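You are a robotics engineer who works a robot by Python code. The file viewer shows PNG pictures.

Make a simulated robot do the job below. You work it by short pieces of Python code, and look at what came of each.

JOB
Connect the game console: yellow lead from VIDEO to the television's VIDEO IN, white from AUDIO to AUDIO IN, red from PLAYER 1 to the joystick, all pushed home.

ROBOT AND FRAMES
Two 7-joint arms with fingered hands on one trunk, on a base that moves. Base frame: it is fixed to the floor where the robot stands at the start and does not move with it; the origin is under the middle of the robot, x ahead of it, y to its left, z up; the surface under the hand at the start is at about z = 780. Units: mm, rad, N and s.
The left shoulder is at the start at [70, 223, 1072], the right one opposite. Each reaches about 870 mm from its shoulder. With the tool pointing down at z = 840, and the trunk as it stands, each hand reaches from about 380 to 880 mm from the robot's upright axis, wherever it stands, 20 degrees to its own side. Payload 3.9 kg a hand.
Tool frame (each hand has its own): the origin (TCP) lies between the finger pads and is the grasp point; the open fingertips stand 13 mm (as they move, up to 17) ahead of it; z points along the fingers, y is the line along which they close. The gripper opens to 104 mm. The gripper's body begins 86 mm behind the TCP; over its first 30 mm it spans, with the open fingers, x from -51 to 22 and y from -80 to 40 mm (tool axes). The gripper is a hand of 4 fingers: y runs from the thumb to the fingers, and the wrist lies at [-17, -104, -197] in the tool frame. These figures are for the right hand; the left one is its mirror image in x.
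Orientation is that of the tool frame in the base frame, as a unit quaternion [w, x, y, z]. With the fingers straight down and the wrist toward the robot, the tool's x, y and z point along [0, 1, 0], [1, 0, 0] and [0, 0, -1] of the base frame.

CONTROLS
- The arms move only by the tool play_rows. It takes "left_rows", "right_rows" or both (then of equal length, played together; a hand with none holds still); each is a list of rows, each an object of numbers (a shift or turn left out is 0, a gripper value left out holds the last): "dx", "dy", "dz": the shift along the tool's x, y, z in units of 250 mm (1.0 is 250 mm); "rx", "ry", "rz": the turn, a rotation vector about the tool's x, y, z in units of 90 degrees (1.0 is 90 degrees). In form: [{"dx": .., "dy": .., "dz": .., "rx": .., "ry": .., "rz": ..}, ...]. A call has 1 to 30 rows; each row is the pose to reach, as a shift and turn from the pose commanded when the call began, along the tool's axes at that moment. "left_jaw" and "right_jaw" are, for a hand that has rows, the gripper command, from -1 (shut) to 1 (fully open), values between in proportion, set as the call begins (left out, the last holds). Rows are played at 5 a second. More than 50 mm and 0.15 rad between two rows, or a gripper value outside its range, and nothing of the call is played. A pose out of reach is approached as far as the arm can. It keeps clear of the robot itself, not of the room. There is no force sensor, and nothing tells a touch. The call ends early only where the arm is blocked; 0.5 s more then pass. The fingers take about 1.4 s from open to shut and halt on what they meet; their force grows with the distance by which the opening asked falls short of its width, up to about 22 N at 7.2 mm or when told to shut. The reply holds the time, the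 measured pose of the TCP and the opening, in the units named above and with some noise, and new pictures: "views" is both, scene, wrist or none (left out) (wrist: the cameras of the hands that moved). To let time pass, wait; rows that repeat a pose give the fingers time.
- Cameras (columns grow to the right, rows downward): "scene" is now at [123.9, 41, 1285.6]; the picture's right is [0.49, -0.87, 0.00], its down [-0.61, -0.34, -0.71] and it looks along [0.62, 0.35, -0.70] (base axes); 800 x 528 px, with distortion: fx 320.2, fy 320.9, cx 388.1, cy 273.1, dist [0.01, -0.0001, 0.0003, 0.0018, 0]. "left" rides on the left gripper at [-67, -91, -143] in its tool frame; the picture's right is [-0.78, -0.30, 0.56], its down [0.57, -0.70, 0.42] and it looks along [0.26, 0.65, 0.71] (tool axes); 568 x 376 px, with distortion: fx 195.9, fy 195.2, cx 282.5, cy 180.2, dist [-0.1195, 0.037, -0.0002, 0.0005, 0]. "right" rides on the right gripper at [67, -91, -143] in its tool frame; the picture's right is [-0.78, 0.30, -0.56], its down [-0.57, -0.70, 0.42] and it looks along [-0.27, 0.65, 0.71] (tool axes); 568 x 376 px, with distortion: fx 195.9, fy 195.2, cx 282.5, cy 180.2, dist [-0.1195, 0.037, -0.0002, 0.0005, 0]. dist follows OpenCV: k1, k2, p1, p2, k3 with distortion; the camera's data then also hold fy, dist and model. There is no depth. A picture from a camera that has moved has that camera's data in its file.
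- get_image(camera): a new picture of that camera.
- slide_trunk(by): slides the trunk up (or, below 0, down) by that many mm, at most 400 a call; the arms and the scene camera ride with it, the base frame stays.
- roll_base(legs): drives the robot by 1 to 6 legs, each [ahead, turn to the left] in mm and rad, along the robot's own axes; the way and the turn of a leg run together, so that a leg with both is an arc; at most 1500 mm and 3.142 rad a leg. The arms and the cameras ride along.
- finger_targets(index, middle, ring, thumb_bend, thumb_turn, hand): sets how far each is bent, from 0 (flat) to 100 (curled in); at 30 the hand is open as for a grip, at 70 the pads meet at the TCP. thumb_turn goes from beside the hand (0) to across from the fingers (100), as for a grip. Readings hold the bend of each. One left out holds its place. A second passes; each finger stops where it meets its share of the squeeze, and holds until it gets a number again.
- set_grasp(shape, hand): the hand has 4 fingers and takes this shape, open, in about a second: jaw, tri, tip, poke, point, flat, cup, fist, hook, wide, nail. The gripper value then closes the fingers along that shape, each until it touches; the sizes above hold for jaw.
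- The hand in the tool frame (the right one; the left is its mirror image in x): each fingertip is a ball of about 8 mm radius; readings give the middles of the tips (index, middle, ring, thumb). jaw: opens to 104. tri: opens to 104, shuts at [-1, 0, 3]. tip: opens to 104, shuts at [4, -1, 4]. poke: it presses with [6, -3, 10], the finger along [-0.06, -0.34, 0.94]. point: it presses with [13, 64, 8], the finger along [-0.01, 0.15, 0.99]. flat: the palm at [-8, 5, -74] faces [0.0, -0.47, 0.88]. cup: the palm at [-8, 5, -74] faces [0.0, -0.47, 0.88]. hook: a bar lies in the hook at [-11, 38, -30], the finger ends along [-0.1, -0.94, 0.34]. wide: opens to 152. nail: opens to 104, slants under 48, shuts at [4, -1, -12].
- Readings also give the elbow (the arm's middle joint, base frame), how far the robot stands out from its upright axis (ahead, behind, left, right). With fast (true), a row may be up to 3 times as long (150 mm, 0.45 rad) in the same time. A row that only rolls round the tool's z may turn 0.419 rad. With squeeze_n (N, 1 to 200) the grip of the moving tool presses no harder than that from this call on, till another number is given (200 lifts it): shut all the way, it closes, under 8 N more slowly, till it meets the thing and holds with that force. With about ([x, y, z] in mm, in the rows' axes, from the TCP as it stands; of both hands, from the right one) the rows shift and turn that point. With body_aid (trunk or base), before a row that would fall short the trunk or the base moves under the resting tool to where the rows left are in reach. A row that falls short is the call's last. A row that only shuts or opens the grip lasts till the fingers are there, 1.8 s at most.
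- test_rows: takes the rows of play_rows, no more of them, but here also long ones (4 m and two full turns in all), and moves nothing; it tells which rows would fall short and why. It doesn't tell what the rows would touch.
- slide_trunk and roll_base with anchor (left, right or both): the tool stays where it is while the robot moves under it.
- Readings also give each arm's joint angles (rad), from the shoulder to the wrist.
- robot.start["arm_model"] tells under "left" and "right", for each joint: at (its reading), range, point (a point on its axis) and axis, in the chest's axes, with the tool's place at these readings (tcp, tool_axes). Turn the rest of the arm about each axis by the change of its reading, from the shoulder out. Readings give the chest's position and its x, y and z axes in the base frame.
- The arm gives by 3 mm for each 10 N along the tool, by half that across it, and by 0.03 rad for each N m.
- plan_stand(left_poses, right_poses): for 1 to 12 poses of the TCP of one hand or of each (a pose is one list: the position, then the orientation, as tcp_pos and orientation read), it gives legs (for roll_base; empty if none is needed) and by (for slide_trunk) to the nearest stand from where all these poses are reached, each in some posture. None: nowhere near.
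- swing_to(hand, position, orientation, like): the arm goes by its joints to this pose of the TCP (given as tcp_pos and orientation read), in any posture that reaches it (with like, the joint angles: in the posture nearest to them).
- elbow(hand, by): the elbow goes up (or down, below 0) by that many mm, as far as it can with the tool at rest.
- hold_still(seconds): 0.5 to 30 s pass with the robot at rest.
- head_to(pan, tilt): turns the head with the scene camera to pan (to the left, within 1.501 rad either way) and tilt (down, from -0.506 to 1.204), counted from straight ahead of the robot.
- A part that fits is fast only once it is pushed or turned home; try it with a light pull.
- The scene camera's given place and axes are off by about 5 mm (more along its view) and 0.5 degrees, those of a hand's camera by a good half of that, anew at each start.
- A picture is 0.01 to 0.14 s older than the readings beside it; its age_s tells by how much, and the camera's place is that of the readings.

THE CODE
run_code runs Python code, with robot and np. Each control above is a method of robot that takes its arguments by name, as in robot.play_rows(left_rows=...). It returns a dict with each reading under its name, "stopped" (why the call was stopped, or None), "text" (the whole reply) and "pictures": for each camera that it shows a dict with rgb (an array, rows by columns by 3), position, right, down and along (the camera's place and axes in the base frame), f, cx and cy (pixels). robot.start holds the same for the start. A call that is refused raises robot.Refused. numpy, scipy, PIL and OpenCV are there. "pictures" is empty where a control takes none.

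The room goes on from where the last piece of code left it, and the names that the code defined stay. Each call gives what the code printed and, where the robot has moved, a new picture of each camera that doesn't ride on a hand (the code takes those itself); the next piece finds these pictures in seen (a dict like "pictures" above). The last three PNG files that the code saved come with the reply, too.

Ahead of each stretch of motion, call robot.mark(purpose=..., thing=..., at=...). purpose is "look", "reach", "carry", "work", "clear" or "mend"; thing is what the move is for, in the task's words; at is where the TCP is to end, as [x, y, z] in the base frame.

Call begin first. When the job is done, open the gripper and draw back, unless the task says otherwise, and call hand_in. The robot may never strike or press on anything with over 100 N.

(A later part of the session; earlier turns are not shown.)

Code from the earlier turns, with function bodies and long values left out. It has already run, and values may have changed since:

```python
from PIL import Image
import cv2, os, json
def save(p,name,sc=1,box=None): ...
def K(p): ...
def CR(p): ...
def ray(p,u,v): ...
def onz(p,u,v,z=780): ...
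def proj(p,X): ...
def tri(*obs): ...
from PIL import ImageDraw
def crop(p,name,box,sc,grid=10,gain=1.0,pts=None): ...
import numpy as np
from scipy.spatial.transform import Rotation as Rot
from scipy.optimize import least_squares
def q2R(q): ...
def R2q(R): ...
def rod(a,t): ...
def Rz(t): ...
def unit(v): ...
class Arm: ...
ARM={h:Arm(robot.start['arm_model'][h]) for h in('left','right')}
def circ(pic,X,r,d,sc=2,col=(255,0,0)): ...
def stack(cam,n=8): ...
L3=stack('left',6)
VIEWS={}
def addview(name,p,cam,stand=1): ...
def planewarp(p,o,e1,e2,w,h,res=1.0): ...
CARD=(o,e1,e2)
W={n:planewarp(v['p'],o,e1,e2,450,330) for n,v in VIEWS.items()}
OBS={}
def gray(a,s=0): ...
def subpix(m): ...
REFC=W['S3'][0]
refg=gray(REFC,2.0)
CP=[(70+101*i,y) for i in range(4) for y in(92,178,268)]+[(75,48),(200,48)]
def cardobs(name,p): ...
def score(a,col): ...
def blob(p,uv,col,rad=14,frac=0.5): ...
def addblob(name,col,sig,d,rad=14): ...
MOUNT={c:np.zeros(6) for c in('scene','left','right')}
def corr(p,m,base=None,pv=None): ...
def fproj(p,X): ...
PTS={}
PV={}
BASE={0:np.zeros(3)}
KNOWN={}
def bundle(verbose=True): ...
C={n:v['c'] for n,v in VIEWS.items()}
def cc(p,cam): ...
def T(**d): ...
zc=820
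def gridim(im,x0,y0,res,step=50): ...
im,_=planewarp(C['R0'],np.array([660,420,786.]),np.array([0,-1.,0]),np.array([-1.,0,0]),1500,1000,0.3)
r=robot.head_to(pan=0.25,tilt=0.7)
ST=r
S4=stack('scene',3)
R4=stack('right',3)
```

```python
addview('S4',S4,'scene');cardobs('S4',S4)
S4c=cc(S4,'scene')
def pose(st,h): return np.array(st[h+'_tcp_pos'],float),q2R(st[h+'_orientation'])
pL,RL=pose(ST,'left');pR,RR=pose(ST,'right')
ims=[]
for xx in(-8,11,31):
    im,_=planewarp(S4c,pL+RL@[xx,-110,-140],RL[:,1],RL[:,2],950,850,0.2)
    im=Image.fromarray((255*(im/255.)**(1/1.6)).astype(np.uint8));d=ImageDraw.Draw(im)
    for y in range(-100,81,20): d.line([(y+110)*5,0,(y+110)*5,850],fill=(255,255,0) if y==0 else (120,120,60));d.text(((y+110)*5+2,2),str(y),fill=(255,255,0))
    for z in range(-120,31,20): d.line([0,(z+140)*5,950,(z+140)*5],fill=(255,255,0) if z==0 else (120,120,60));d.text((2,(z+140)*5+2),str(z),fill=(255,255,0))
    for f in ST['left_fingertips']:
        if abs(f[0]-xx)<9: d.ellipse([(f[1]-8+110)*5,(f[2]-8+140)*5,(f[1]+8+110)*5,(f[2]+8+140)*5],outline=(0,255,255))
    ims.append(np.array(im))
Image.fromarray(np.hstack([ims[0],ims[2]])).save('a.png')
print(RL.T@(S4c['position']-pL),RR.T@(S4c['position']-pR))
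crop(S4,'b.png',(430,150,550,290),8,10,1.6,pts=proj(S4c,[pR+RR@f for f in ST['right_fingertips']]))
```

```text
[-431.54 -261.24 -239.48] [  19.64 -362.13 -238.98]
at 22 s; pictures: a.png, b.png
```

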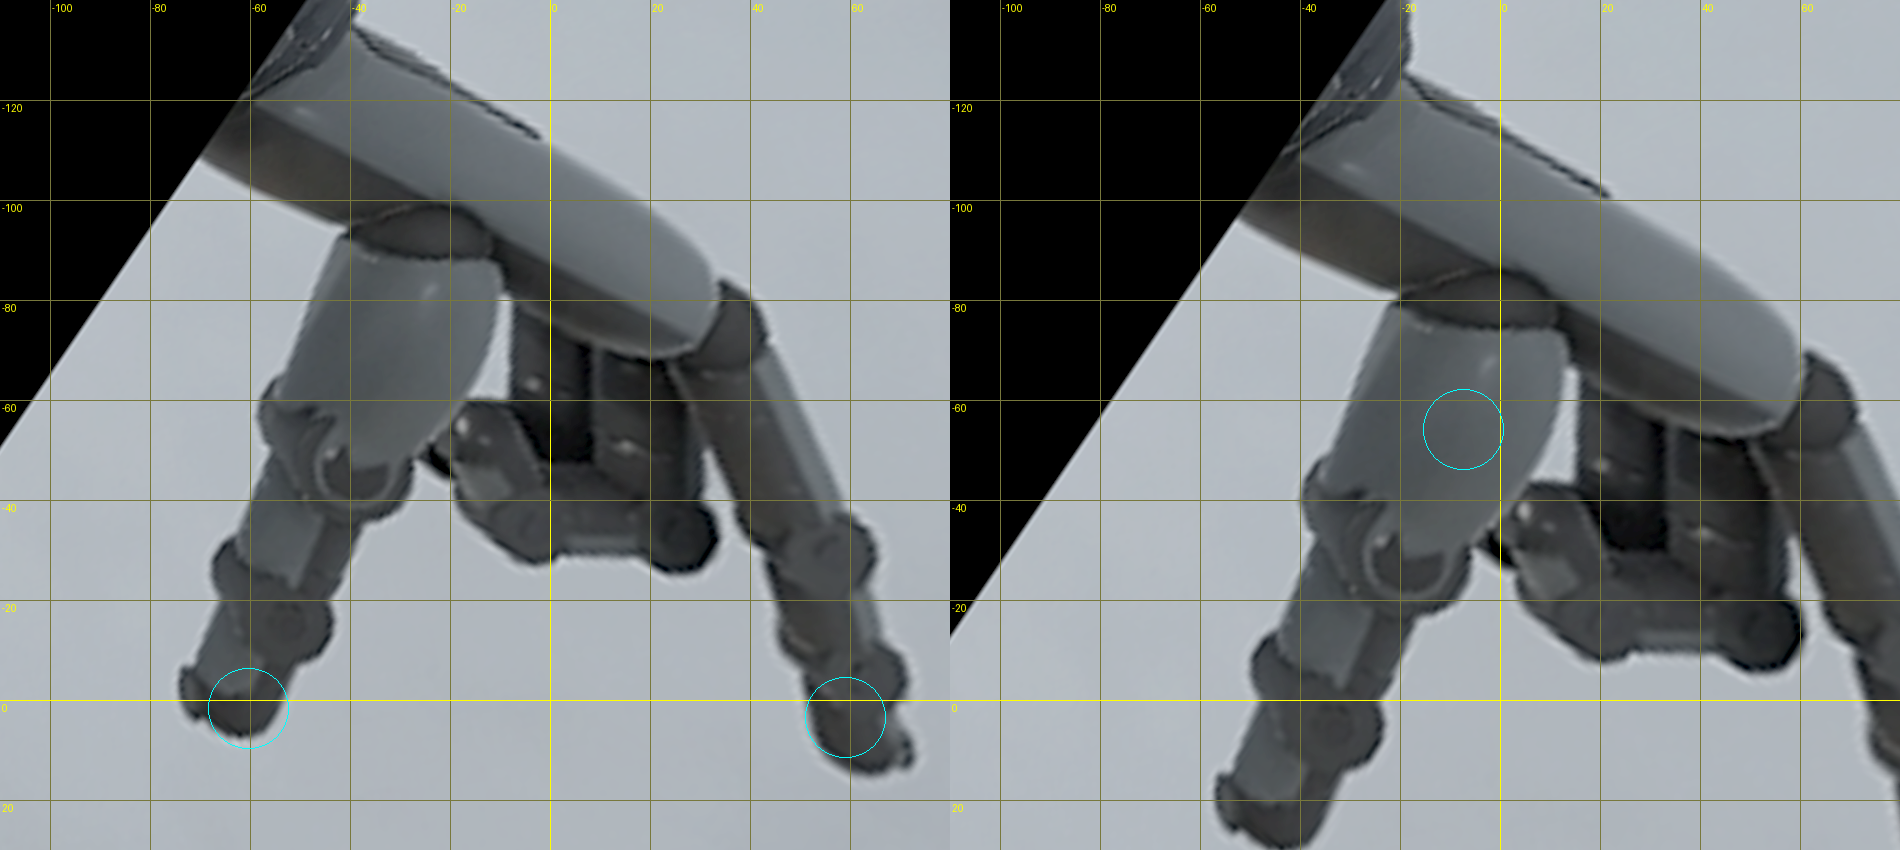

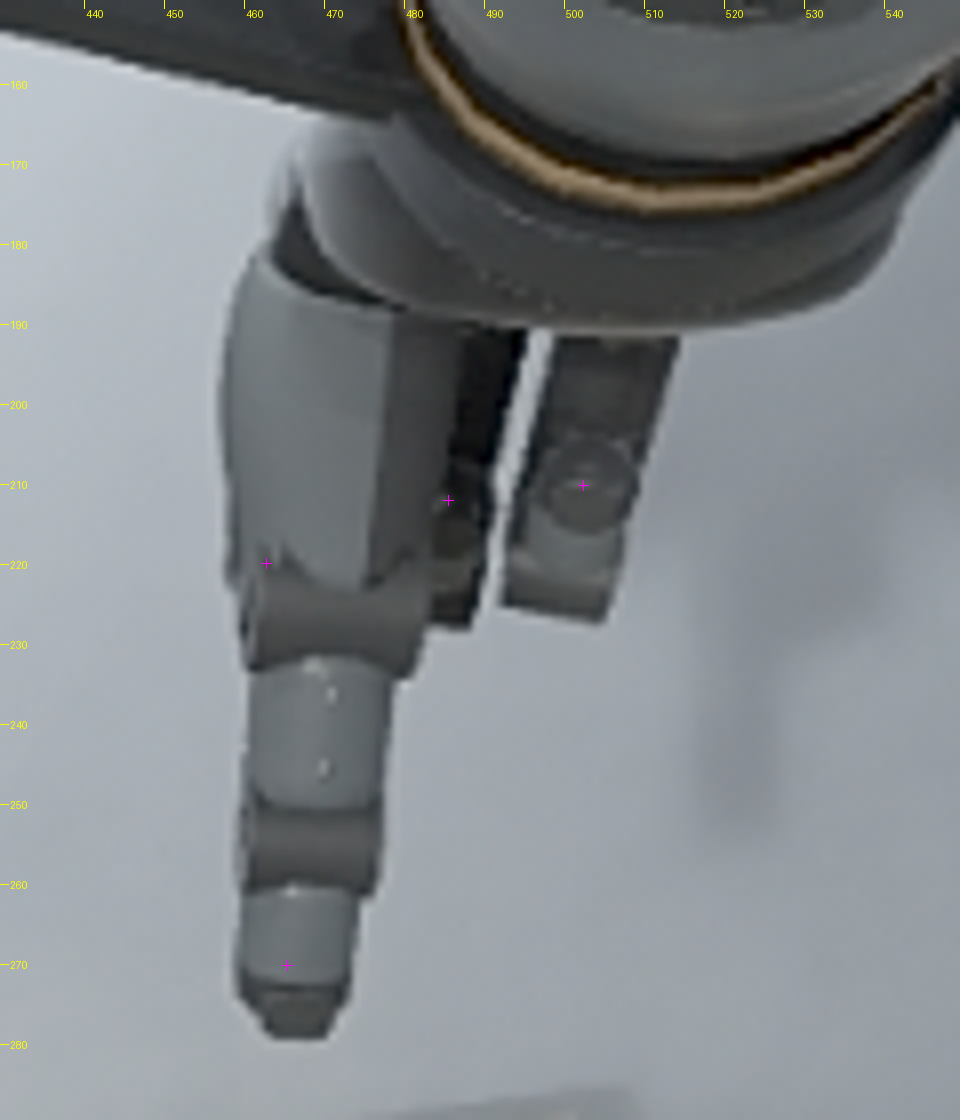

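```python
PSI=0.077;TU=np.array([np.cos(PSI),np.sin(PSI),0]);TV_=np.array([-np.sin(PSI),np.cos(PSI),0]);UP=np.array([0,0,1.]);RT=np.array([TU,TV_,UP]).T
def uvz(X): return np.asarray(X,float)@RT
def xyz(u,v,z): return RT@np.array([u,v,z],float)
def caps(a,b,r1,r2=None,n=None):
    a=np.array(a,float);b=np.array(b,float);r2=r1 if r2 is None else r2;n=n or max(2,int(np.linalg.norm(b-a)/(0.8*min(r1,r2)))+1)
    return [np.r_[a+(b-a)*t,r1+(r2-r1)*t] for t in np.linspace(0,1,n)]
HS=[];HN=[]
def addp(name,l): HS.extend(l);HN.extend([name]*len(l))
addp('index',caps((11,33,-73),(9,41,-28),11,9)+caps((9,41,-28),(7,24,-3),9,8))
addp('mid',caps((-11,33,-73),(-11,34,-29),11,9)+caps((-11,34,-29),(-11,4,-31),9)+caps((-11,4,-31),(-11,-3,-46),8))
addp('ring',caps((-34,28,-78),(-32,28,-36),11,9)+caps((-32,28,-36),(-30,0,-37),9)+caps((-30,0,-37),(-29,-7,-54),8))
addp('thumb',caps((3,-22,-88),(2,-32,-43),17,15)+caps((2,-32,-43),(3,-24,-10),13,10))
for xx in(8,-14,-37): addp('palm',caps((xx,20,-82),(xx*0.8-3,-48,-120),14,15))
addp('flange',caps((-17,-62,-141),(-17,-80,-165),38,40));addp('wrist',[np.array([-17,-104,-197,50.])])
addp('cam',caps((70,-97,-150),(20,-85,-165),18,14))
HS=np.array(HS);HN=np.array(HN)
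def boxd(P,lo,hi):
    q=np.maximum(lo-P,P-hi);return np.linalg.norm(np.maximum(q,0),axis=1)+np.minimum(q.max(1),0)
BOX={'TV':((484,477,700),(678,724,1015)),'handle':((573,525,1000),(595,675,1046)),'cons':((706,468,700),(845,719,820)),'wall':((872,-900,0),(1000,2000,2500)),'switch':((855,410,1150),(900,578,1245)),
 'table':((283,-190,740),(872,1600,780)),'joy':((570,770,700),(700,900,818)),'knob':((590,850,800),(625,885,886))}
def cardd(P,u0,v0,v1):
    e2=unit([148,0,263]);n=np.array([e2[2],0,-e2[0]]);Q=P-[u0,0,780];Q=np.c_[Q@n,Q[:,1],Q@e2]
    return np.minimum(boxd(Q,np.array([0,v0,0]),np.array([6,v1,303])),boxd(P,np.array([u0+100,v0,780]),np.array([865,v1,900])))
def clear(S,names,skip=()):
    P=uvz(S[:,:3]);best=(1e9,)
    ds={k:boxd(P,np.array(v[0],float),np.array(v[1],float)) for k,v in BOX.items() if k not in skip}
    ds['card']=cardd(P,634,0,421);ds['card2']=cardd(P,660,1040,1400)
    for k,d in ds.items():
        d=d-S[:,3];i=np.argmin(d)
        if d[i]<best[0]: best=(round(float(d[i]),1),k,str(names[i]))
    return best
SG={'right':1,'left':-1}
def handS(h,p,R):
    S=HS.copy();S[:,0]*=SG[h];S[:,:3]=S[:,:3]@R.T+p;return S
def pinch(h): return np.array([4.*SG[h],-1,6])
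def gpose(h,P,a,es,th):
    # P pinch point, a plug direction, es unit vector normal to a on which side the hand lies, th lean toward the tip
    a=unit(a);es=unit(es-a*(es@a));z=np.sin(th)*a-np.cos(th)*es;i=np.cos(th)*a+np.sin(th)*es;x=SG[h]*i;y=np.cross(z,x);R=np.array([x,y,z]).T
    return P-R@pinch(h),R
SOCK={'P1':xyz(746,502.5,820),'V':xyz(746,623,820),'A':xyz(746,684,820)}
def hz(t): return np.cos(t)*TU+np.sin(t)*TV_
jz=815
for uv in[(371,291),(386.5,305.5),(345,305),(368,276),(401,302),(375,336)]: print(uvz(onz(C['L3'],*uv,jz)))
SOCK['J']=onz(C['L3'],371,291,jz)
for s in SOCK:
  for h in('left','right'):
    for th in(38,55,70):
        res=[]
        for yaw in range(0,360,5):
            p,R=gpose(h,SOCK[s]+[0,0,21],-UP,hz(np.radians(yaw)),np.radians(th));res.append((clear(handS(h,p,R),HN,skip=('cons','joy')),yaw))
        print(s,h,th,[(y,c[0]) for c,y in res if c[0]>9 and y%10==0],max(res))
```

```text
[653.07 799.23 815.  ]
[596.65 803.93 815.  ]
[692.54 889.88 815.  ]
[684.99 766.96 815.  ]
[571.6  768.87 815.  ]
[577.77 895.76 815.  ]
P1 left 38 [] ((6.9, 'TV', 'index'), 105)
P1 left 55 [] ((7.6, 'TV', 'index'), 110)
P1 left 70 [(120, 10.8), (130, 9.4), (140, 9.4)] ((10.8, 'TV', 'index'), 120)
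P1 right 38 [(40, 29.6), (50, 33.6)] ((43.9, 'wall', 'index'), 45)
P1 right 55 [(30, 31.7), (40, 27.9)] ((40.3, 'TV', 'wrist'), 35)
P1 right 70 [(10, 11.0), (20, 32.4), (30, 14.2)] ((32.4, 'wall', 'cam'), 20)
V left 38 [] ((6.9, 'TV', 'index'), 105)
V left 55 [(320, 10.4), (330, 13.3)] ((18.3, 'card', 'wrist'), 335)
V left 70 [(120, 10.8), (130, 9.4), (140, 9.4), (150, 10.9), (330, 14.2), (340, 32.4), (350, 11.0)] ((32.4, 'wall', 'cam'), 340)
V right 38 [(40, 29.6), (50, 46.2), (60, 31.2), (70, 10.8)] ((46.2, 'wall', 'index'), 50)
V right 55 [(30, 31.7), (40, 38.4), (50, 17.2)] ((45.5, 'wall', 'cam'), 35)
V right 70 [(10, 11.0), (20, 32.4), (30, 15.5), (220, 9.4), (230, 9.4), (240, 10.8)] ((32.4, 'wall', 'cam'), 20)
A left 38 [(310, 33.6), (320, 29.6)] ((38.4, 'card', 'wrist'), 315)
A left 55 [(320, 27.9), (330, 31.7)] ((40.3, 'TV', 'wrist'), 325)
A left 70 [(120, 10.8), (130, 9.4), (140, 9.4), (150, 10.9), (160, 13.8), (170, 16.7), (330, 14.2), (340, 32.4), (350, 11.0)] ((32.4, 'wall', 'cam'), 340)
A right 38 [(40, 29.6), (50, 46.2), (60, 44.1), (70, 37.0), (80, 29.0)] ((46.2, 'wall', 'index'), 50)
A right 55 [(30, 31.7), (40, 49.6), (50, 43.9), (60, 30.8), (70, 17.3)] ((49.6, 'TV', 'thumb'), 40)
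A right 70 [(10, 11.0), (20, 32.4), (30, 31.9), (40, 20.5), (220, 9.4), (230, 9.4), (240, 10.8)] ((37.4, 'TV', 'flange'), 25)
J left 38 [(0, 21.9), (190, 11.7), (200, 9.5), (340, 12.9), (350, 23.8)] ((27.2, 'TV', 'thumb'), 355)
J left 55 [(10, 20.3), (20, 18.9), (30, 15.0), (40, 10.5), (120, 10.7), (190, 9.8), (200, 14.8), (210, 9.3)] ((20.3, 'TV', 'flange'), 10)
J left 70 [(30, 11.4), (90, 13.9), (100, 19.9), (110, 26.4), (120, 30.5), (130, 25.6), (140, 20.5), (150, 15.7), (160, 12.1), (170, 10.4), (190, 9.2), (200, 12.0), (210, 16.4), (220, 16.6), (230, 16.6)] ((30.5, 'knob', 'thumb'), 120)
J right 38 [(0, 21.9), (10, 31.8), (20, 30.2), (30, 26.5), (40, 21.4), (50, 13.4)] ((32.2, 'knob', 'thumb'), 15)
J right 55 [(0, 24.2), (10, 29.4), (20, 28.3), (30, 22.1), (40, 15.1), (120, 12.5), (330, 9.4), (340, 16.2), (350, 20.8)] ((30.1, 'knob', 'thumb'), 15)
J right 70 [(0, 24.2), (10, 26.3), (20, 20.5), (30, 15.3), (40, 11.2), (70, 10.6), (80, 12.7), (90, 16.6), (100, 21.5), (110, 26.4), (120, 19.4), (270, 19.4), (280, 24.2), (290, 21.0), (300, 18.1), (310, 16.6), (320, 16.6), (330, 18.0), (340, 20.8), (350, 22.0)] ((28.7, 'knob', 'thumb'), 115)
at 22 s; pictures: none, as the robot has not moved
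```

```python
BOX['joy']=((571,767,700),(692,896,816));k=uvz(PTS['knob']);BOX['knob']=((k[0]-16,k[1]-16,800),(k[0]+16,k[1]+16,885))
def chestT(base,zc):
    R=Rz(base[2]);return np.array([base[0],base[1],zc],float),R
def armS(h,q,c,Rc):
    p,R,P,A=ARM[h].fk(q);P=P@Rc.T+c
    S=caps(P[1],P[3],58,55,5)+caps(P[3],P[5],55,48,8)
    return np.array(S),np.array(['upper']*5+['fore']*8),P
def selfclear(S,c,Rc):
    Q=(S[:,:3]-c)@Rc
    d=np.minimum(boxd(Q,np.array([-130,-145,-330.]),np.array([135,145,110.])),np.linalg.norm(Q-[40,0,230],axis=1)-120)
    d=np.minimum(d,boxd(Q,np.array([-120,-100,-1500.]),np.array([110,100,0.])))
    return round(float((d-S[:,3]).min()),1)
def evalq(h,q,c,Rc,skip=()):
    S,N,P=armS(h,q,c,Rc);A=ARM[h];m=np.minimum(q-A.rng[:,0],A.rng[:,1]-q)
    return dict(arm=clear(S,N,skip),self=selfclear(S[3:],c,Rc),marg=round(float(m.min()),2),j=int(m.argmin())+1,elbow=P[3].round())
rng_=np.random.default_rng(0)
def sols(h,p,R,base,zc,n=40):
    c,Rc=chestT(base,zc);A=ARM[h];out=[]
    for i in range(n):
        q0=A.rng[:,0]+(A.rng[:,1]-A.rng[:,0])*(0.15+0.7*rng_.random(7))
        q,ok=A.ik(Rc.T@(p-c),Rc.T@R,q0,40)
        if ok:
            e=evalq(h,q,c,Rc);e['q']=q;e['score']=min(e['arm'][0]/60,e['self']/40,e['marg']/0.3,1)+0.1*e['marg'];out.append(e)
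    return sorted(out,key=lambda e:-e['score'])
def show(tag,h,p,R,heads,zs,xy=(52.7,492.1),n=30):
    print(tag,h,'hand',clear(handS(h,p,R),HN,skip=('cons','joy')))
    for hd in heads:
        for z in zs:
            o=sols(h,p,R,(*xy,hd),z,n)
            for sg in(1,-1):
                oo=[e for e in o if np.sign(e['q'][5])==sg]
                if oo and oo[0]['score']>0.3: e=oo[0];print('  ',hd,z,len(oo),e['arm'],e['self'],e['marg'],e['j'],e['q'],e['elbow'])
th=np.radians(38)
aY=unit([0.05,-1,0]);PY=np.array([599,46,788.])
for roll in(0,10,15):
    for yaw in(-14,0,14):
        a=Rz(np.radians(yaw))@aY;es=rod(a,np.radians(roll))@UP
        p,R=gpose('left',PY,a,es,th);print(roll,yaw,es,clear(handS('left',p,R),HN,skip=('table',)))
p,R=gpose('left',PY,aY,UP,th);show('pickY','left',p,R,(-0.38,-0.7),(1200,1300))
SOCK['VIN']=PTS['VIN'].copy();SOCK['AIN']=SOCK['VIN']-60.5*TV_
p,R=gpose('left',SOCK['VIN']-21*TU,TU,rod(TU,-np.radians(30))@UP,th);show('VIN','left',p,R,(-0.38,0,0.4),(1200,1300))
for s,yw in(('V',50),('A',55),('P1',45)):
    p,R=gpose('right',SOCK[s]+[0,0,21],-UP,hz(np.radians(yw)),th);show(s,'right',p,R,(0.9,1.3,1.6),(1200,1300))
```

```text
0 -14 [0. 0. 1.] (-7.8, 'card', 'ring')
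0 0 [0. 0. 1.] (1.5, 'card', 'index')
0 14 [0. 0. 1.] (6.0, 'card', 'index')
10 -14 [-0.17  0.03  0.98] (-3.4, 'card', 'ring')
10 0 [-0.17 -0.01  0.98] (7.1, 'card', 'ring')
10 14 [-0.17 -0.05  0.98] (12.3, 'card', 'index')
15 -14 [-0.25  0.05  0.97] (-1.1, 'card', 'ring')
15 0 [-0.26 -0.01  0.97] (9.5, 'card', 'ring')
15 14 [-0.25 -0.08  0.97] (14.3, 'card', 'index')
pickY left hand (1.5, 'card', 'index')
   -0.38 1200 5 (80.4, 'TV', 'upper') 83.5 0.27 2 [ 1.41 -0.14 -1.87  0.48 -2.25  0.54 -0.88] [ 398.  452. 1126.]
   -0.38 1200 11 (30.1, 'TV', 'upper') 47.9 0.24 2 [ 0.92 -0.16 -1.19  0.64 -0.08 -0.7   2.24] [ 364.  492. 1028.]
   -0.7 1200 6 (86.7, 'TV', 'fore') 139.5 0.22 5 [ 1.3   0.48 -1.67  1.13 -2.64  0.83 -0.57] [ 504.  456. 1144.]
   -0.7 1200 22 (21.4, 'TV', 'upper') 37.8 0.48 2 [ 0.5   0.08 -0.65  1.13 -0.38 -0.89  1.97] [370. 506. 956.]
   -0.7 1300 8 (106.8, 'table', 'fore') 103.4 0.11 5 [ 1.14  0.21 -1.73  0.69 -2.75  0.64 -0.5 ] [ 448.  424. 1178.]
   -0.7 1300 17 (47.6, 'TV', 'upper') 82.0 0.24 7 [ 0.83  0.23 -1.51  0.76 -0.1  -0.69  2.76] [ 429.  476. 1109.]
VIN left hand (19.0, 'TV', 'index')
   -0.38 1300 15 (117.0, 'TV', 'fore') 39.6 0.28 4 [-0.45  1.19 -1.04  2.23 -0.42 -1.31 -2.46] [ 217.  940. 1184.]
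   0 1300 10 (117.0, 'TV', 'fore') 35.8 0.33 4 [ 0.42  1.11 -1.71  2.19 -0.18 -1.38 -2.48] [ 216.  955. 1162.]
   0.4 1200 6 (110.6, 'TV', 'fore') 80.3 0.35 4 [ 1.69  0.57 -2.09  2.17 -2.43  1.17  0.76] [ 296.  879. 1255.]
   0.4 1200 12 (117.0, 'TV', 'fore') 20.4 0.2 7 [ 0.02  0.59 -1.1   2.24 -0.27 -1.54  2.81] [ -7. 859. 945.]
   0.4 1300 9 (114.5, 'TV', 'fore') 80.3 0.15 5 [ 1.25  0.58 -1.98  1.93 -2.71  1.22  0.6 ] [ 264.  907. 1232.]
   0.4 1300 15 (112.6, 'TV', 'fore') 80.3 0.16 3 [ 1.36  0.51 -2.4   2.05  0.22 -1.19 -2.09] [ 281.  893. 1250.]
V right hand (46.2, 'wall', 'index')
   1.6 1200 10 (32.3, 'TV', 'fore') 168.6 0.3 3 [ 1.28  0.6   2.27  1.31  0.52  1.17 -2.51] [ 392.  844. 1154.]
   1.6 1200 11 (24.2, 'TV', 'fore') 145.5 0.34 3 [ 1.05  0.43  2.22  1.07 -2.37 -1.34  0.79] [ 368.  825. 1077.]
   1.6 1300 14 (22.1, 'TV', 'fore') 210.6 0.18 3 [ 1.    1.22 -2.39  1.05  2.09 -1.36  1.65] [ 510.  741. 1257.]
A right hand (46.0, 'TV', 'thumb')
   1.3 1200 6 (48.1, 'TV', 'fore') 150.0 0.15 3 [ 1.44  0.41  2.42  0.88  0.21  1.42 -2.25] [ 426.  773. 1175.]
   1.3 1200 13 (34.0, 'TV', 'fore') 182.2 0.1 3 [ 1.44  0.93 -2.47  1.04  2.02 -1.63  1.62] [ 509.  708. 1210.]
   1.6 1200 9 (35.0, 'TV', 'fore') 222.0 0.35 6 [ 1.1   1.46 -2.13  0.9  -1.4   1.66 -1.81] [ 533.  710. 1213.]
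   1.6 1200 9 (35.6, 'TV', 'fore') 223.9 0.33 6 [ 1.1   1.51 -2.03  1.32  1.71 -1.67  1.72] [ 537.  700. 1222.]
   1.6 1300 9 (32.0, 'TV', 'fore') 204.5 0.32 6 [ 0.62  1.15 -1.43  0.46 -1.74  1.69 -1.89] [ 508.  713. 1198.]
   1.6 1300 9 (57.3, 'TV', 'fore') 200.7 0.23 3 [ 0.99  1.1  -2.33  0.89  2.06 -1.44  1.6 ] [ 490.  762. 1236.]
P1 right hand (43.9, 'wall', 'index')
   1.3 1200 18 (16.4, 'TV', 'fore') 223.9 0.33 6 [ 1.19  1.56 -2.08  1.53  1.63 -1.67  1.81] [ 576.  543. 1238.]
   1.6 1200 12 (16.3, 'TV', 'fore') 235.2 0.55 6 [ 0.77  1.82 -2.01  1.2  -1.38  1.46 -1.75] [ 557.  611. 1254.]
   1.6 1300 13 (18.2, 'TV', 'fore') 234.6 0.64 6 [ 0.46  1.5  -1.83  0.89 -1.27  1.37 -1.77] [ 555.  636. 1264.]
   1.6 1300 11 (17.4, 'TV', 'fore') 238.0 0.47 6 [-0.03  1.52 -1.05  1.3   1.52 -1.54  1.77] [ 561.  587. 1258.]
at 22 s; pictures: none, as the robot has not moved
```

```python
def sweep(h,p,R,base,zc,nseed=10,step=0.12):
    c,Rc=chestT(base,zc);A=ARM[h];pc=Rc.T@(p-c);RR=Rc.T@R;out=[]
    W=pc+RR@[-17*SG[h],-104,-197]
    if np.linalg.norm(W-[70,-223*SG[h],0])>660: return out
    for i in range(nseed):
        q0=A.rng[:,0]+(A.rng[:,1]-A.rng[:,0])*(0.15+0.7*rng_.random(7))
        q,ok=A.ik(pc,RR,q0,30)
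        if not ok or any(np.abs(q-e).max()<0.25 for e in out): continue
        out.append(q)
        for sg in(1,-1):
            qq=q.copy();prev=None
            for k in range(45):
                pp,_,P,Ax=A.fk(qq);J=np.vstack([np.cross(Ax,pp-P).T/250,Ax.T]);n=np.linalg.svd(J)[2][-1]
                n=n*sg if prev is None else n*np.sign(n@prev);prev=n
                q2=qq+step*n/np.abs(n).max()
                if (q2<A.rng[:,0]+0.03).any() or (q2>A.rng[:,1]-0.03).any(): break
                qq,ok=A.ik(pc,RR,q2,6)
                if not ok: break
                out.append(qq)
    return out
def best(h,p,R,base,zc,sg=None,nseed=10,cap=60):
    c,Rc=chestT(base,zc);res=[]
    for q in sweep(h,p,R,base,zc,nseed):
        if sg and np.sign(q[5])!=sg: continue
        e=evalq(h,q,c,Rc);e['q']=q;e['score']=min(e['arm'][0]/cap,e['self']/40,e['marg']/0.25,1)+0.1*e['marg'];res.append(e)
    return sorted(res,key=lambda e:-e['score'])
def pr(tag,o):
    if not o: print(tag,None);return
    e=o[0];print(tag,e['arm'],e['self'],e['marg'],e['j'],e['q'],e['elbow'])
import time;t0=time.time()
for thd,yws in((38,dict(V=50,A=60,P1=45)),(50,dict(V=40,A=50,P1=37))):
  for s in('V','P1'):
    p,R=gpose('right',SOCK[s]+[0,0,21],-UP,hz(np.radians(yws[s])),np.radians(thd))
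    print(thd,s,clear(handS('right',p,R),HN,skip=('cons',)))
    for b in[(52.7,492,1.2),(52.7,492,1.6),(40,700,0.8),(40,700,1.2),(40,700,1.6)]:
        for z in(1200,1320): pr('  %s %d'%(b,z),best('right',p,R,b,z,1,8))
print(time.time()-t0)
```

```text
38 V (46.2, 'wall', 'index')
  (52.7, 492, 1.2) 1200 (7.0, 'TV', 'fore') 135.6 0.35 3 [ 1.42  0.24  2.21  1.03  0.45  1.4  -2.36] [ 414.  753. 1159.]
  (52.7, 492, 1.2) 1320 None
  (52.7, 492, 1.6) 1200 (32.4, 'TV', 'fore') 170.3 0.28 3 [ 1.29  0.62  2.29  1.3   0.48  1.16 -2.49] [ 396.  844. 1160.]
  (52.7, 492, 1.6) 1320 (15.1, 'TV', 'fore') 206.9 0.07 3 [ 0.82  1.15 -2.49  0.57 -0.82  1.42 -1.89] [ 509.  724. 1237.]
  (40, 700, 0.8) 1200 (12.3, 'TV', 'fore') 176.0 0.07 3 [ 1.55  0.89 -2.49  1.02 -1.38  1.55 -1.78] [ 538.  691. 1235.]
  (40, 700, 0.8) 1320 (26.3, 'TV', 'fore') 109.2 0.4 3 [ 1.21  0.05  2.17  0.85  0.48  1.2  -2.28] [ 435.  806. 1208.]
  (40, 700, 1.2) 1200 None
  (40, 700, 1.2) 1320 (50.6, 'TV', 'fore') 130.1 0.29 3 [ 1.11  0.29  2.28  1.27  0.67  0.92 -2.48] [ 425.  913. 1197.]
  (40, 700, 1.6) 1200 None
  (40, 700, 1.6) 1320 (50.5, 'TV', 'fore') 234.6 0.3 3 [ 0.55  1.5  -2.26  1.01 -1.11  1.05 -1.78] [ 542.  846. 1288.]
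38 P1 (43.9, 'wall', 'index')
  (52.7, 492, 1.2) 1200 (-9.3, 'TV', 'fore') 154.5 0.07 3 [ 1.55  0.49  2.5   1.27  0.09  1.12 -2.26] [ 461.  731. 1212.]
  (52.7, 492, 1.2) 1320 (10.6, 'TV', 'fore') 192.2 0.45 6 [ 0.93  1.03 -2.06  0.61 -1.41  1.56 -1.78] [ 550.  583. 1234.]
  (52.7, 492, 1.6) 1200 (16.2, 'TV', 'fore') 235.3 0.54 6 [ 0.76  1.82 -1.99  1.2  -1.38  1.46 -1.75] [ 557.  610. 1254.]
  (52.7, 492, 1.6) 1320 (17.1, 'TV', 'fore') 230.7 0.66 3 [ 0.47  1.42 -1.91  0.8  -1.2   1.34 -1.79] [ 549.  645. 1263.]
  (40, 700, 0.8) 1200 None
  (40, 700, 0.8) 1320 (12.5, 'TV', 'fore') 183.3 0.28 3 [ 1.11  0.92 -2.28  0.72 -1.5   1.4  -1.82] [ 538.  638. 1253.]
  (40, 700, 1.2) 1200 (7.4, 'TV', 'fore') 182.8 0.05 3 [ 1.51  0.84  2.52  1.47 -0.14  0.69 -2.3 ] [ 517.  867. 1230.]
  (40, 700, 1.2) 1320 (23.8, 'TV', 'fore') 226.6 0.57 3 [ 0.69  1.42 -1.99  0.96 -1.54  1.26 -1.75] [ 563.  679. 1280.]
  (40, 700, 1.6) 1200 (19.5, 'TV', 'fore') 233.8 0.65 2 [ 0.12  1.92 -1.9   1.29 -1.18  0.96 -1.91] [ 543.  779. 1271.]
  (40, 700, 1.6) 1320 (21.4, 'TV', 'fore') 237.7 0.86 3 [-0.07  1.52 -1.71  0.91 -1.14  0.97 -1.88] [ 548.  770. 1276.]
50 V (50.1, 'wall', 'index')
  (52.7, 492, 1.2) 1200 (20.6, 'TV', 'fore') 194.2 0.12 3 [ 1.46  1.11 -2.45  0.9  -1.15  1.6  -1.56] [ 551.  621. 1231.]
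  (52.7, 492, 1.2) 1320 (13.5, 'TV', 'fore') 170.7 0.22 3 [ 1.05  0.8  -2.35  0.37 -1.03  1.56 -1.68] [ 517.  640. 1222.]
  (52.7, 492, 1.6) 1200 (25.8, 'TV', 'fore') 232.1 0.46 3 [ 1.06  1.73 -2.11  1.13 -1.32  1.53 -1.55] [ 552.  643. 1251.]
  (52.7, 492, 1.6) 1320 (29.0, 'TV', 'fore') 224.1 0.61 3 [ 0.68  1.38 -1.96  0.76 -1.15  1.39 -1.6 ] [ 539.  681. 1269.]
  (40, 700, 0.8) 1200 (30.7, 'TV', 'fore') 118.9 0.15 3 [ 1.68  0.08  2.42  1.38  0.34  1.01 -2.28] [ 426.  851. 1218.]
  (40, 700, 0.8) 1320 (29.6, 'TV', 'fore') 118.6 0.21 3 [ 1.34  0.1   2.35  1.03  0.47  1.06 -2.15] [ 444.  816. 1242.]
  (40, 700, 1.2) 1200 (42.4, 'TV', 'fore') 154.2 0.2 3 [ 1.57  0.48  2.36  1.65  0.44  0.76 -2.46] [ 447.  940. 1220.]
  (40, 700, 1.2) 1320 (39.5, 'TV', 'fore') 141.9 0.2 3 [ 1.19  0.37  2.37  1.39  0.76  0.83 -2.43] [ 441.  918. 1224.]
  (40, 700, 1.6) 1200 (49.4, 'TV', 'fore') 195.0 0.19 3 [ 1.25  0.91  2.38  1.7   0.75  0.66 -2.79] [ 453. 1007. 1180.]
  (40, 700, 1.6) 1320 (41.7, 'TV', 'fore') 240.3 0.88 3 [ 0.14  1.65 -1.69  1.1  -1.2   1.03 -1.61] [ 551.  797. 1313.]
50 P1 (45.3, 'wall', 'cam')
  (52.7, 492, 1.2) 1200 (12.7, 'TV', 'fore') 152.7 0.11 3 [ 1.62  0.49  2.45  1.43  0.25  1.   -2.2 ] [ 456.  734. 1234.]
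  (52.7, 492, 1.2) 1320 (31.0, 'TV', 'fore') 207.2 0.52 3 [ 0.97  1.2  -2.05  0.84 -1.37  1.44 -1.52] [ 568.  555. 1272.]
  (52.7, 492, 1.6) 1200 None
  (52.7, 492, 1.6) 1320 (32.0, 'TV', 'fore') 237.8 0.77 6 [ 0.34  1.57 -1.73  0.97 -1.2   1.23 -1.58] [ 560.  617. 1296.]
  (40, 700, 0.8) 1200 (26.8, 'TV', 'fore') 208.3 0.28 3 [ 1.48  1.36 -2.28  1.24 -1.62  1.48 -1.61] [ 542.  558. 1256.]
  (40, 700, 0.8) 1320 (20.4, 'TV', 'fore') 136.3 0.12 3 [ 1.33  0.28  2.44  1.17  0.39  0.84 -2.23] [ 480.  782. 1252.]
  (40, 700, 1.2) 1200 (25.6, 'TV', 'fore') 183.0 0.13 3 [ 1.57  0.86  2.44  1.59  0.12  0.58 -2.38] [ 518.  862. 1248.]
  (40, 700, 1.2) 1320 (33.0, 'TV', 'fore') 235.2 0.81 3 [ 0.54  1.56 -1.76  1.08 -1.55  1.19 -1.58] [ 562.  642. 1304.]
  (40, 700, 1.6) 1200 (30.4, 'TV', 'fore') 229.5 0.58 2 [-0.45  1.99 -1.47  1.36 -0.88  0.78 -1.9 ] [ 537.  780. 1291.]
  (40, 700, 1.6) 1320 (32.7, 'TV', 'fore') 239.3 0.92 3 [-0.19  1.61 -1.64  1.02 -0.98  0.82 -1.79] [ 551.  759. 1303.]
10.205579042434692
at 22 s; pictures: none, as the robot has not moved
```

```python
def prb(tag,h,p,R,b,z,nseed=14):
    o=best(h,p,R,b,z,None,nseed)
    seen_=set()
    for e in o:
        key=(np.sign(e['q'][5]),np.sign(e['q'][4]) if abs(e['q'][4])>2 else 0,np.sign(e['q'][6]) if abs(e['q'][6])>2 else 0)
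        if key in seen_ or e['score']<0.45: continue
        seen_.add(key);pr(tag,[e])
th=np.radians(38)
a=Rz(np.radians(11))@aY;p,R=gpose('left',PY,a,rod(a,np.radians(5))@UP,th)
for hd,z in((-0.38,1200),(-0.7,1250),(-0.9,1300)): prb('pickY %s %d'%(hd,z),'left',p,R,(52.7,492,hd),z)
aW=unit([-0.4,0.92,0]);PW=np.array([411,513,788.])
a=Rz(np.radians(11))@aW;p,R=gpose('left',PW,a,UP,th);print('W',clear(handS('left',p,R),HN,skip=('table',)))
for hd,z in((-0.7,1300),(0,1300),(0.6,1300)): prb('pickW %s %d'%(hd,z),'left',p,R,(52.7,492,hd),z)
for roll in(-30,0,30):
    p,R=gpose('left',SOCK['VIN']-21*TU,TU,rod(TU,np.radians(roll))@UP,th)
    for hd,z in((-0.38,1300),(0.1,1300),(0.6,1300)): prb('VIN r%d %s %d'%(roll,hd,z),'left',p,R,(52.7,492,hd),z)
```

```text
pickY -0.38 1200 (51.8, 'TV', 'upper') 66.1 0.21 2 [ 1.23 -0.2  -1.95  0.62  0.45 -0.86  2.78] [ 377.  461. 1078.]
pickY -0.38 1200 (88.0, 'TV', 'upper') 64.7 0.14 2 [ 1.31 -0.26 -1.54  0.37 -2.7   0.79 -0.77] [ 365.  437. 1105.]
pickY -0.38 1200 (51.5, 'TV', 'upper') 45.8 0.12 2 [ 0.93 -0.29 -0.57  0.62  2.65  0.85 -1.14] [ 352.  470. 1042.]
pickY -0.7 1250 (36.1, 'TV', 'upper') 32.0 0.41 2 [ 0.59  0.01 -0.81  0.81 -0.59 -0.93  2.42] [ 363.  475. 1018.]
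pickY -0.9 1300 (97.2, 'table', 'fore') 120.6 0.34 5 [ 1.27  0.3  -2.12  0.87 -2.52  0.92 -0.08] [ 453.  349. 1210.]
pickY -0.9 1300 (49.3, 'TV', 'upper') 32.7 0.49 2 [ 0.41  0.09 -0.57  0.84 -0.79 -0.86  2.49] [ 358.  464. 1044.]
pickY -0.9 1300 (97.2, 'table', 'fore') 126.5 0.17 7 [ 1.24  0.36 -2.37  1.1   0.49 -0.97 -2.83] [ 469.  367. 1204.]
W (-30.9, 'TV', 'cam')
VIN r-30 -0.38 1300 (117.0, 'TV', 'fore') 39.7 0.3 4 [-0.67  1.   -0.8   2.21 -0.5  -1.24 -2.67] [ 149.  930. 1167.]
VIN r-30 -0.38 1300 (76.2, 'TV', 'fore') 39.7 0.23 3 [ 0.76  1.26 -2.34  2.28 -0.2  -1.41 -1.8 ] [ 411.  866. 1232.]
VIN r-30 0.1 1300 (117.0, 'TV', 'fore') 46.8 0.37 7 [ 0.37  1.02 -1.61  2.14 -0.18 -1.37 -2.63] [ 169.  955. 1139.]
VIN r-30 0.1 1300 (98.6, 'TV', 'fore') 49.0 0.14 3 [ 1.2   0.81 -2.43  2.18  0.08 -1.32 -1.98] [ 338.  895. 1238.]
VIN r-30 0.6 1300 (117.0, 'TV', 'fore') 88.3 0.45 3 [ 1.12  0.51 -2.12  1.94  0.17 -1.22 -2.52] [ 168.  928. 1188.]
VIN r-30 0.6 1300 (115.9, 'TV', 'fore') 88.3 0.34 5 [ 1.55  0.2  -2.17  1.77 -2.52  1.02  0.74] [ 265.  846. 1282.]
VIN r0 0.1 1300 (73.3, 'TV', 'fore') 47.2 0.36 3 [ 1.34  0.31 -2.21  1.79 -2.32  1.64  0.78] [ 396.  752. 1228.]
VIN r0 0.6 1300 (113.1, 'TV', 'fore') 45.0 0.38 2 [ 1.4  -0.02 -2.1   1.54 -2.44  1.56  0.4 ] [ 271.  792. 1225.]
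VIN r0 0.6 1300 (117.0, 'TV', 'fore') 45.0 0.3 6 [ 1.2   0.14 -2.22  1.77  0.45 -1.7  -2.59] [ 232.  841. 1179.]
VIN r0 0.6 1300 (117.0, 'TV', 'fore') 28.5 0.11 5 [ 0.43  0.32 -1.33  1.77  2.75  1.73 -0.49] [  67.  836. 1046.]
VIN r30 0.1 1300 (63.6, 'TV', 'fore') 65.6 0.13 6 [ 1.3  -0.08 -2.39  1.36 -1.99  1.88  0.54] [ 374.  651. 1190.]
at 22 s; pictures: none, as the robot has not moved
```

```python
from scipy.interpolate import PchipInterpolator, CubicSpline
from scipy.spatial.transform import RotationSpline
def cur(h): return pose(ST,h)
def upd(r):
    global ST
    if 'left_tcp_pos' in r or 'right_tcp_pos' in r:
        ST={**ST,**{k:v for k,v in r.items() if k!='pictures'}}
    return r
def curve(keys,knots=None):
    P=np.array([k[0] for k in keys],float);Rs=Rot.from_matrix([k[1] for k in keys])
    if knots is None:
        d=[max(np.linalg.norm(P[i+1]-P[i])/50,(Rs[i].inv()*Rs[i+1]).magnitude()/0.15,1e-3) for i in range(len(P)-1)]
        t=np.r_[0,np.cumsum(d)];L=t[-1];t=t/L
    else: t=np.array(knots,float)
    fp=PchipInterpolator(t,P,axis=0);Q=Rs.as_quat()
    for i in range(1,len(Q)):
        if Q[i]@Q[i-1]<0: Q[i]=-Q[i]
    fq=PchipInterpolator(t,Q,axis=0)
    return lambda s:(fp(s),Rot.from_quat(fq(s)).as_matrix())
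def ease(n,a=0.22,b=0.3):
    s=(np.arange(n)+.5)/n;v=np.minimum(1,np.minimum(s/a+0.15,(1-s)/b+0.1));c=np.cumsum(v);return c/c[-1]
def plan(vmax=46,wmax=0.14,n=None,knots=None,**hk):
    cs={h:curve([cur(h)]+list(k),None if knots is None else knots.get(h)) for h,k in hk.items()}
    for m in ([n] if n else range(1,140)):
        ps={h:[cur(h)]+[c(s) for s in ease(m)] for h,c in cs.items()}
        ok=all(np.linalg.norm(a[0]-b[0])<=vmax and Rot.from_matrix(a[1].T@b[1]).magnitude()<=wmax for x in ps.values() for a,b in zip(x,x[1:]))
        if ok or n: return {h:x[1:] for h,x in ps.items()}
def torows(ps,ref):
    p0,R0=ref;rows=[]
    for p,R in ps:
        d=R0.T@(p-p0)/250;w=Rot.from_matrix(R0.T@R).as_rotvec()/(np.pi/2)
        rows.append(dict(zip(('dx','dy','dz','rx','ry','rz'),[round(float(x),5) for x in np.r_[d,w]])))
    return rows
def basenow():
    c=np.array(ST['chest position']);ax=np.array(ST['chest axes']);return c,ax.T
def simarm(h,ps,q=None,cR=None,skip=(),gain=0.15,quiet=False):
    A=ARM[h];q=np.array(ST[h+'_joint angles'] if q is None else q);c,Rc=cR or basenow();wa=(1e9,);wh=(1e9,);wm=(9,);ws=1e9
    for i,(p,R) in enumerate(ps):
        pp,_,P,Ax=A.fk(q);J=np.vstack([np.cross(Ax,pp-P).T/250,Ax.T]);n=np.linalg.svd(J)[2][-1]
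        g=1/(q-A.rng[:,0])**2-1/(A.rng[:,1]-q)**2
        q,ok=A.ik(Rc.T@(p-c),Rc.T@R,q+np.clip(gain*0.05*(g@n),-0.08,0.08)*n)
        e=evalq(h,q,c,Rc,skip);hc=clear(handS(h,p,R),HN,skip)
        wa=min(wa,e['arm']+(i,));wh=min(wh,hc+(i,));wm=min(wm,(e['marg'],e['j'],i));ws=min(ws,e['self'])
        if not ok and not quiet: print(h,'ik fail row',i)
    if not quiet: print(h,len(ps),'rows hand',wh,'arm',wa,'marg',wm,'self',ws,'q',q,'elbow',e['elbow'])
    return q
def test(pl,skip=()):
    for h in pl: simarm(h,pl[h],skip=skip)
    n=len(next(iter(pl.values())));idx=np.unique(np.linspace(0,n-1,min(n,30)).round().astype(int))
    r=robot.test_rows(**{h+'_rows':torows([pl[h][i] for i in idx],cur(h)) for h in pl});print(r['text'].split('\n')[0:1] if 'every row' in r['text'] else r['text'])
def report():
    c,Rc=basenow()
    for h in('left','right'):
        q=np.array(ST[h+'_joint angles']);e=evalq(h,q,c,Rc);print(h,np.array(ST[h+'_tcp_pos']),'w',ST[h+'_width'],'q',q,'elbow',ST[h+'_elbow'],'arm',e['arm'],'hand',clear(handS(h,*cur(h)),HN))
    print('t',ST['time'],'chest',ST['chest position'],ST['robot x, y, heading'])
def play(pl,**kw):
    n=len(next(iter(pl.values())));ref={h:cur(h) for h in pl};k=int(np.ceil(n/30));cuts=np.linspace(0,n,k+1).round().astype(int)
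    for a,b in zip(cuts,cuts[1:]):
        r=upd(robot.play_rows(**{h+'_rows':torows(pl[h][a:b],ref[h]) for h in pl},**kw));kw={x:y for x,y in kw.items() if not x.endswith('_jaw')}
        if r['stopped']: print('STOPPED',r['stopped']);break
        ref={h:pl[h][b-1] for h in pl}
    for h in pl:
        p,R=cur(h);print(h,'err',p-pl[h][-1][0],'mrad',Rot.from_matrix(R@pl[h][-1][1].T).as_rotvec()*1000)
    extra=[l for l in r['text'].split('\n') if not any(l.startswith(s) for s in('time','left_','right_','trunk tr','robot x','stands','chest','head pan'))]
    if extra: print(extra)
    return r
# right hand on the dangling plug
HD=-0.85
for yaw in(150,180,210,240):
    p,R=gpose('right',np.array([520,290,900.]),-UP,hz(np.radians(yaw)),np.radians(50));print(yaw,clear(handS('right',p,R),HN));pr('  ',best('right',p,R,(52.7,492,HD),1300,1))
for tilt in(0,30):
  for yaw in(-90,-45,0):
    a=hz(np.radians(yaw))*np.cos(np.radians(tilt))+UP*np.sin(np.radians(tilt))
    p,R=gpose('left',np.array([520,290,1520.]),a,UP,th);prb('lift %d %d'%(tilt,yaw),'left',p,R,(52.7,492,HD),1300)
```

```text
150 (117.0, 'table', 'index')
   (234.0, 'TV', 'fore') 113.3 0.74 2 [ 1.02  0.34 -1.38  1.4  -2.09  0.42  2.23] [  90.   76. 1164.]
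180 (117.0, 'table', 'index')
   (240.5, 'table', 'fore') 119.4 0.73 2 [ 1.18  0.33 -1.68  1.21 -0.65  0.51  0.71] [ 113.   72. 1197.]
210 (117.0, 'table', 'index')
   (215.9, 'card', 'fore') 95.0 0.48 2 [ 1.24  0.07 -1.72  0.69 -0.5   1.15  0.25] [ 164.  127. 1195.]
240 (117.0, 'table', 'index')
   None
lift 0 -90 (276.7, 'TV', 'upper') 182.3 0.41 6 [-0.13  2.16  1.13  2.06  1.77 -1.6   2.04] [ 453.  718. 1480.]
lift 0 -90 (277.4, 'TV', 'upper') 182.7 0.38 2 [-0.21  2.19  1.14  1.68 -1.41  1.61 -1.45] [ 454.  709. 1485.]
lift 0 -90 (274.8, 'TV', 'upper') 171.9 0.24 2 [ 0.42  2.32  0.53  2.08  1.96 -1.41  1.99] [ 401.  738. 1509.]
lift 0 -90 (275.1, 'TV', 'upper') 165.2 0.14 2 [ 0.52  2.42  0.4   2.08  2.04 -1.32  1.95] [ 373.  742. 1521.]
lift 30 -90 (277.2, 'TV', 'upper') 158.5 0.45 4 [-0.38  1.84  1.36  2.07 -1.66  1.29 -1.05] [ 474.  762. 1402.]
lift 30 -90 (203.7, 'switch', 'upper') 158.5 0.18 6 [ 0.94  1.27  0.35  2.15 -2.02  1.82 -1.19] [ 559.  634. 1316.]
at 22 s; pictures: none, as the robot has not moved
```

```python
c,Rc=chestT((52.7,492,HD),1422);A=ARM['left']
a=Rz(np.radians(11))@aY;pg,Rg=gpose('left',PY,a,rod(a,np.radians(5))@UP,th)
q0=np.array(ST['left_joint angles'])
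ph=pg+[-60,40,420]
o=best('left',ph,Rg,(52.7,492,HD),1422,None,20)
for tgt in([1.27,0.3,-2.12,0.87,-2.52,0.92,-0.08],[1.24,0.36,-2.37,1.1,0.49,-0.97,-2.83],[0.41,0.09,-0.57,0.84,-0.79,-0.86,2.49]):
    e=min([e for e in o if e['marg']>0.2],key=lambda e:np.linalg.norm(e['q']-tgt));pr('end',[e])
    for s in np.linspace(0,1,9):
        q=q0+(e['q']-q0)*s;p,R,_,_=A.fk(q);p=c+Rc@p;R=Rc@R;print('  ',p.round(),clear(handS('left',p,R),HN),evalq('left',q,c,Rc)['elbow'])
# whole path in model
def pathq(h,keys,q,base,z,n=30):
    cv=curve(keys);return simarm(h,[cv(s) for s in np.linspace(0,1,n)],q,chestT(base,z),skip=('table',),gain=0.6)
for tilt in(20,45):
    aa=hz(np.radians(-75))*np.cos(np.radians(tilt))+UP*np.sin(np.radians(tilt))
    top=gpose('left',np.array([500,250,1420.]),aa,UP,th)
    for q in([1.27,0.3,-2.12,0.87,-2.52,0.92,-0.08],[1.24,0.36,-2.37,1.1,0.49,-0.97,-2.83]):
        q=pathq('left',[(pg,Rg),(pg+[-30,50,200],Rg),top],q,(52.7,492,HD),1320)
```

```text
end (279.5, 'wall', 'upper') 141.6 0.58 3 [ 1.93  0.81 -1.99  1.81 -2.21  1.27 -0.23] [ 505.  436. 1563.]
   [ 659.  488. 1400.] (122.2, 'wall', 'palm') [ 482.  747. 1312.]
   [ 731.  380. 1450.] (79.5, 'wall', 'ring') [ 511.  696. 1307.]
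   [ 739.  272. 1540.] (105.6, 'wall', 'ring') [ 534.  642. 1316.]
   [ 649.  164. 1634.] (201.3, 'wall', 'thumb') [ 550.  588. 1338.]
   [ 469.   76. 1663.] (354.3, 'wall', 'wrist') [ 558.  539. 1370.]
   [ 280.   32. 1568.] (430.8, 'wall', 'cam') [ 557.  498. 1411.]
   [ 208.   33. 1374.] (479.2, 'wall', 'cam') [ 547.  466. 1459.]
   [ 319.   60. 1208.] (405.8, 'table', 'mid') [ 530.  444. 1510.]
   [ 538.   93. 1210.] (269.5, 'card', 'index') [ 505.  436. 1563.]
end (353.7, 'wall', 'upper') 101.4 0.23 3 [ 2.22  0.58 -2.34  1.78 -1.99  1.01 -0.06] [ 434.  396. 1620.]
   [ 659.  488. 1400.] (122.2, 'wall', 'palm') [ 482.  747. 1312.]
   [ 720.  364. 1435.] (88.5, 'wall', 'ring') [ 514.  685. 1302.]
   [ 714.  232. 1512.] (125.5, 'wall', 'ring') [ 537.  617. 1311.]
   [ 609.  109. 1602.] (246.6, 'wall', 'thumb') [ 550.  550. 1339.]
   [ 408.   26. 1635.] (408.0, 'wall', 'wrist') [ 551.  490. 1382.]
   [ 198.    7. 1541.] (504.0, 'wall', 'wrist') [ 538.  442. 1436.]
   [ 125.   37. 1336.] (504.7, 'TV', 'wrist') [ 513.  410. 1496.]
   [ 271.   71. 1169.] (366.4, 'table', 'index') [ 479.  394. 1559.]
   [ 538.   93. 1210.] (269.5, 'card', 'index') [ 434.  396. 1620.]
end (127.8, 'TV', 'upper') 17.5 0.42 2 [ 0.36  0.02 -0.51  1.83 -0.61 -1.57  1.75] [ 338.  480. 1159.]
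   [ 659.  488. 1400.] (122.2, 'wall', 'palm') [ 482.  747. 1312.]
   [ 692.  468. 1347.] (83.4, 'wall', 'ring') [ 476.  724. 1275.]
   [ 713.  438. 1291.] (63.8, 'wall', 'ring') [ 467.  695. 1242.]
   [ 720.  398. 1238.] (63.6, 'wall', 'ring') [ 454.  663. 1213.]
   [ 712.  349. 1194.] (78.5, 'wall', 'mid') [ 438.  627. 1190.]
   [ 690.  290. 1166.] (107.9, 'wall', 'index') [ 418.  589. 1173.]
   [ 655.  225. 1157.] (137.8, 'card', 'index') [ 394.  552. 1162.]
   [ 605.  157. 1171.] (187.7, 'card', 'index') [ 368.  515. 1157.]
   [ 538.   93. 1210.] (269.5, 'card', 'index') [ 338.  480. 1159.]
left 30 rows hand (9.0, 'card', 'index', 0) arm (171.9, 'card', 'fore', 0) marg (0.15, 4, 26) self 97.7 q [ 2.33  1.71 -1.52  2.36 -1.86  1.58 -0.53] elbow [ 494.  694. 1487.]
left ik fail row 20
left ik fail row 21
left ik fail row 22
left ik fail row 23
left ik fail row 24
left ik fail row 25
left ik fail row 26
left ik fail row 27
left ik fail row 28
left ik fail row 29
left 30 rows hand (9.0, 'card', 'index', 0) arm (158.7, 'TV', 'fore', 0) marg (0.03, 1, 24) self 105.7 q [ 2.94  1.23 -2.54  2.48  1.1  -1.27 -2.97] elbow [ 421.  635. 1593.]
left ik fail row 26
left ik fail row 27
left ik fail row 28
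left ik fail row 29
left 30 rows hand (9.0, 'card', 'index', 0) arm (171.9, 'card', 'fore', 0) marg (0.03, 1, 26) self 75.3 q [ 2.94  1.25 -2.54  2.48 -2.45  1.32  0.49] elbow [ 424.  638. 1591.]
left ik fail row 19
left ik fail row 20
left ik fail row 21
left ik fail row 22
left ik fail row 23
left ik fail row 24
left ik fail row 25
left ik fail row 26
left ik fail row 27
left ik fail row 28
left ik fail row 29
left 30 rows hand (9.0, 'card', 'index', 0) arm (158.7, 'TV', 'fore', 0) marg (0.03, 1, 26) self 108.6 q [ 2.94  1.23 -2.54  2.48  0.92 -1.32 -2.73] elbow [ 421.  635. 1594.]
at 22 s; pictures: none, as the robot has not moved
```

```python
robot.mark(purpose="reach",thing="yellow lead",at=[599,46,790])
r=upd(robot.roll_base(legs=[[0,-0.50]]))
report()
thR=np.radians(50)
pw,Rw=gpose('right',np.array([200,60,1170.]),-UP,hz(np.radians(185)),thR)
pl=plan(right=[(pw,Rw)]);test(pl)
```

```text
left [ 659.1  468.1 1398.9] w 98.2 q [ 0.01  1.1   0.82  2.26  1.35 -1.9   0.34] elbow [488.8, 732.6, 1313.2] arm (175.4, 'wall', 'fore') hand (123.1, 'wall', 'palm')
right [ 375.8  102.7 1400. ] w 98.1 q [ 1.63  0.9  -0.96  1.8  -1.89  1.68 -1.95] elbow [4.1, 12.6, 1515.7] arm (514.7, 'wall', 'fore') hand (449.5, 'wall', 'index')
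t 23.7 chest [54.6, 492.5, 1421.9] [53.0, 491.0, -0.885]
right ik fail row 11
right ik fail row 12
right ik fail row 13
right ik fail row 14
right ik fail row 15
right ik fail row 16
right ik fail row 17
right ik fail row 18
right ik fail row 19
right ik fail row 20
right ik fail row 21
right ik fail row 22
right ik fail row 23
right ik fail row 24
right ik fail row 25
right ik fail row 26
right ik fail row 27
right 28 rows hand (396.9, 'table', 'index', 27) arm (518.3, 'wall', 'fore', 0) marg (0.03, 3, 12) self 151.4 q [ 2.15  1.04 -2.54  1.82 -2.83 -1.03 -2.97] elbow [ -37.   43. 1605.]
right hand would fall short: row 12, 13, 14, 15, 16, 17, 18, 19, 20, 21, 22, 23, 24, 25, 26, 27, 28 (row 12: joint 7 at its end (1 is at the shoulder); short by 11.0 mm and 0.105 rad; another posture of the arm reaches the last pose; with body_aid the robot looks for a place from which the rows are in reach)
right fingertips at the last pose, as now bent (base frame): [[182.0, 116.0, 1167.0], [178.0, 53.0, 1220.0], [188.0, 51.0, 1238.0], [209.0, 0.0, 1177.0]]
at 24 s; pictures: scene
```

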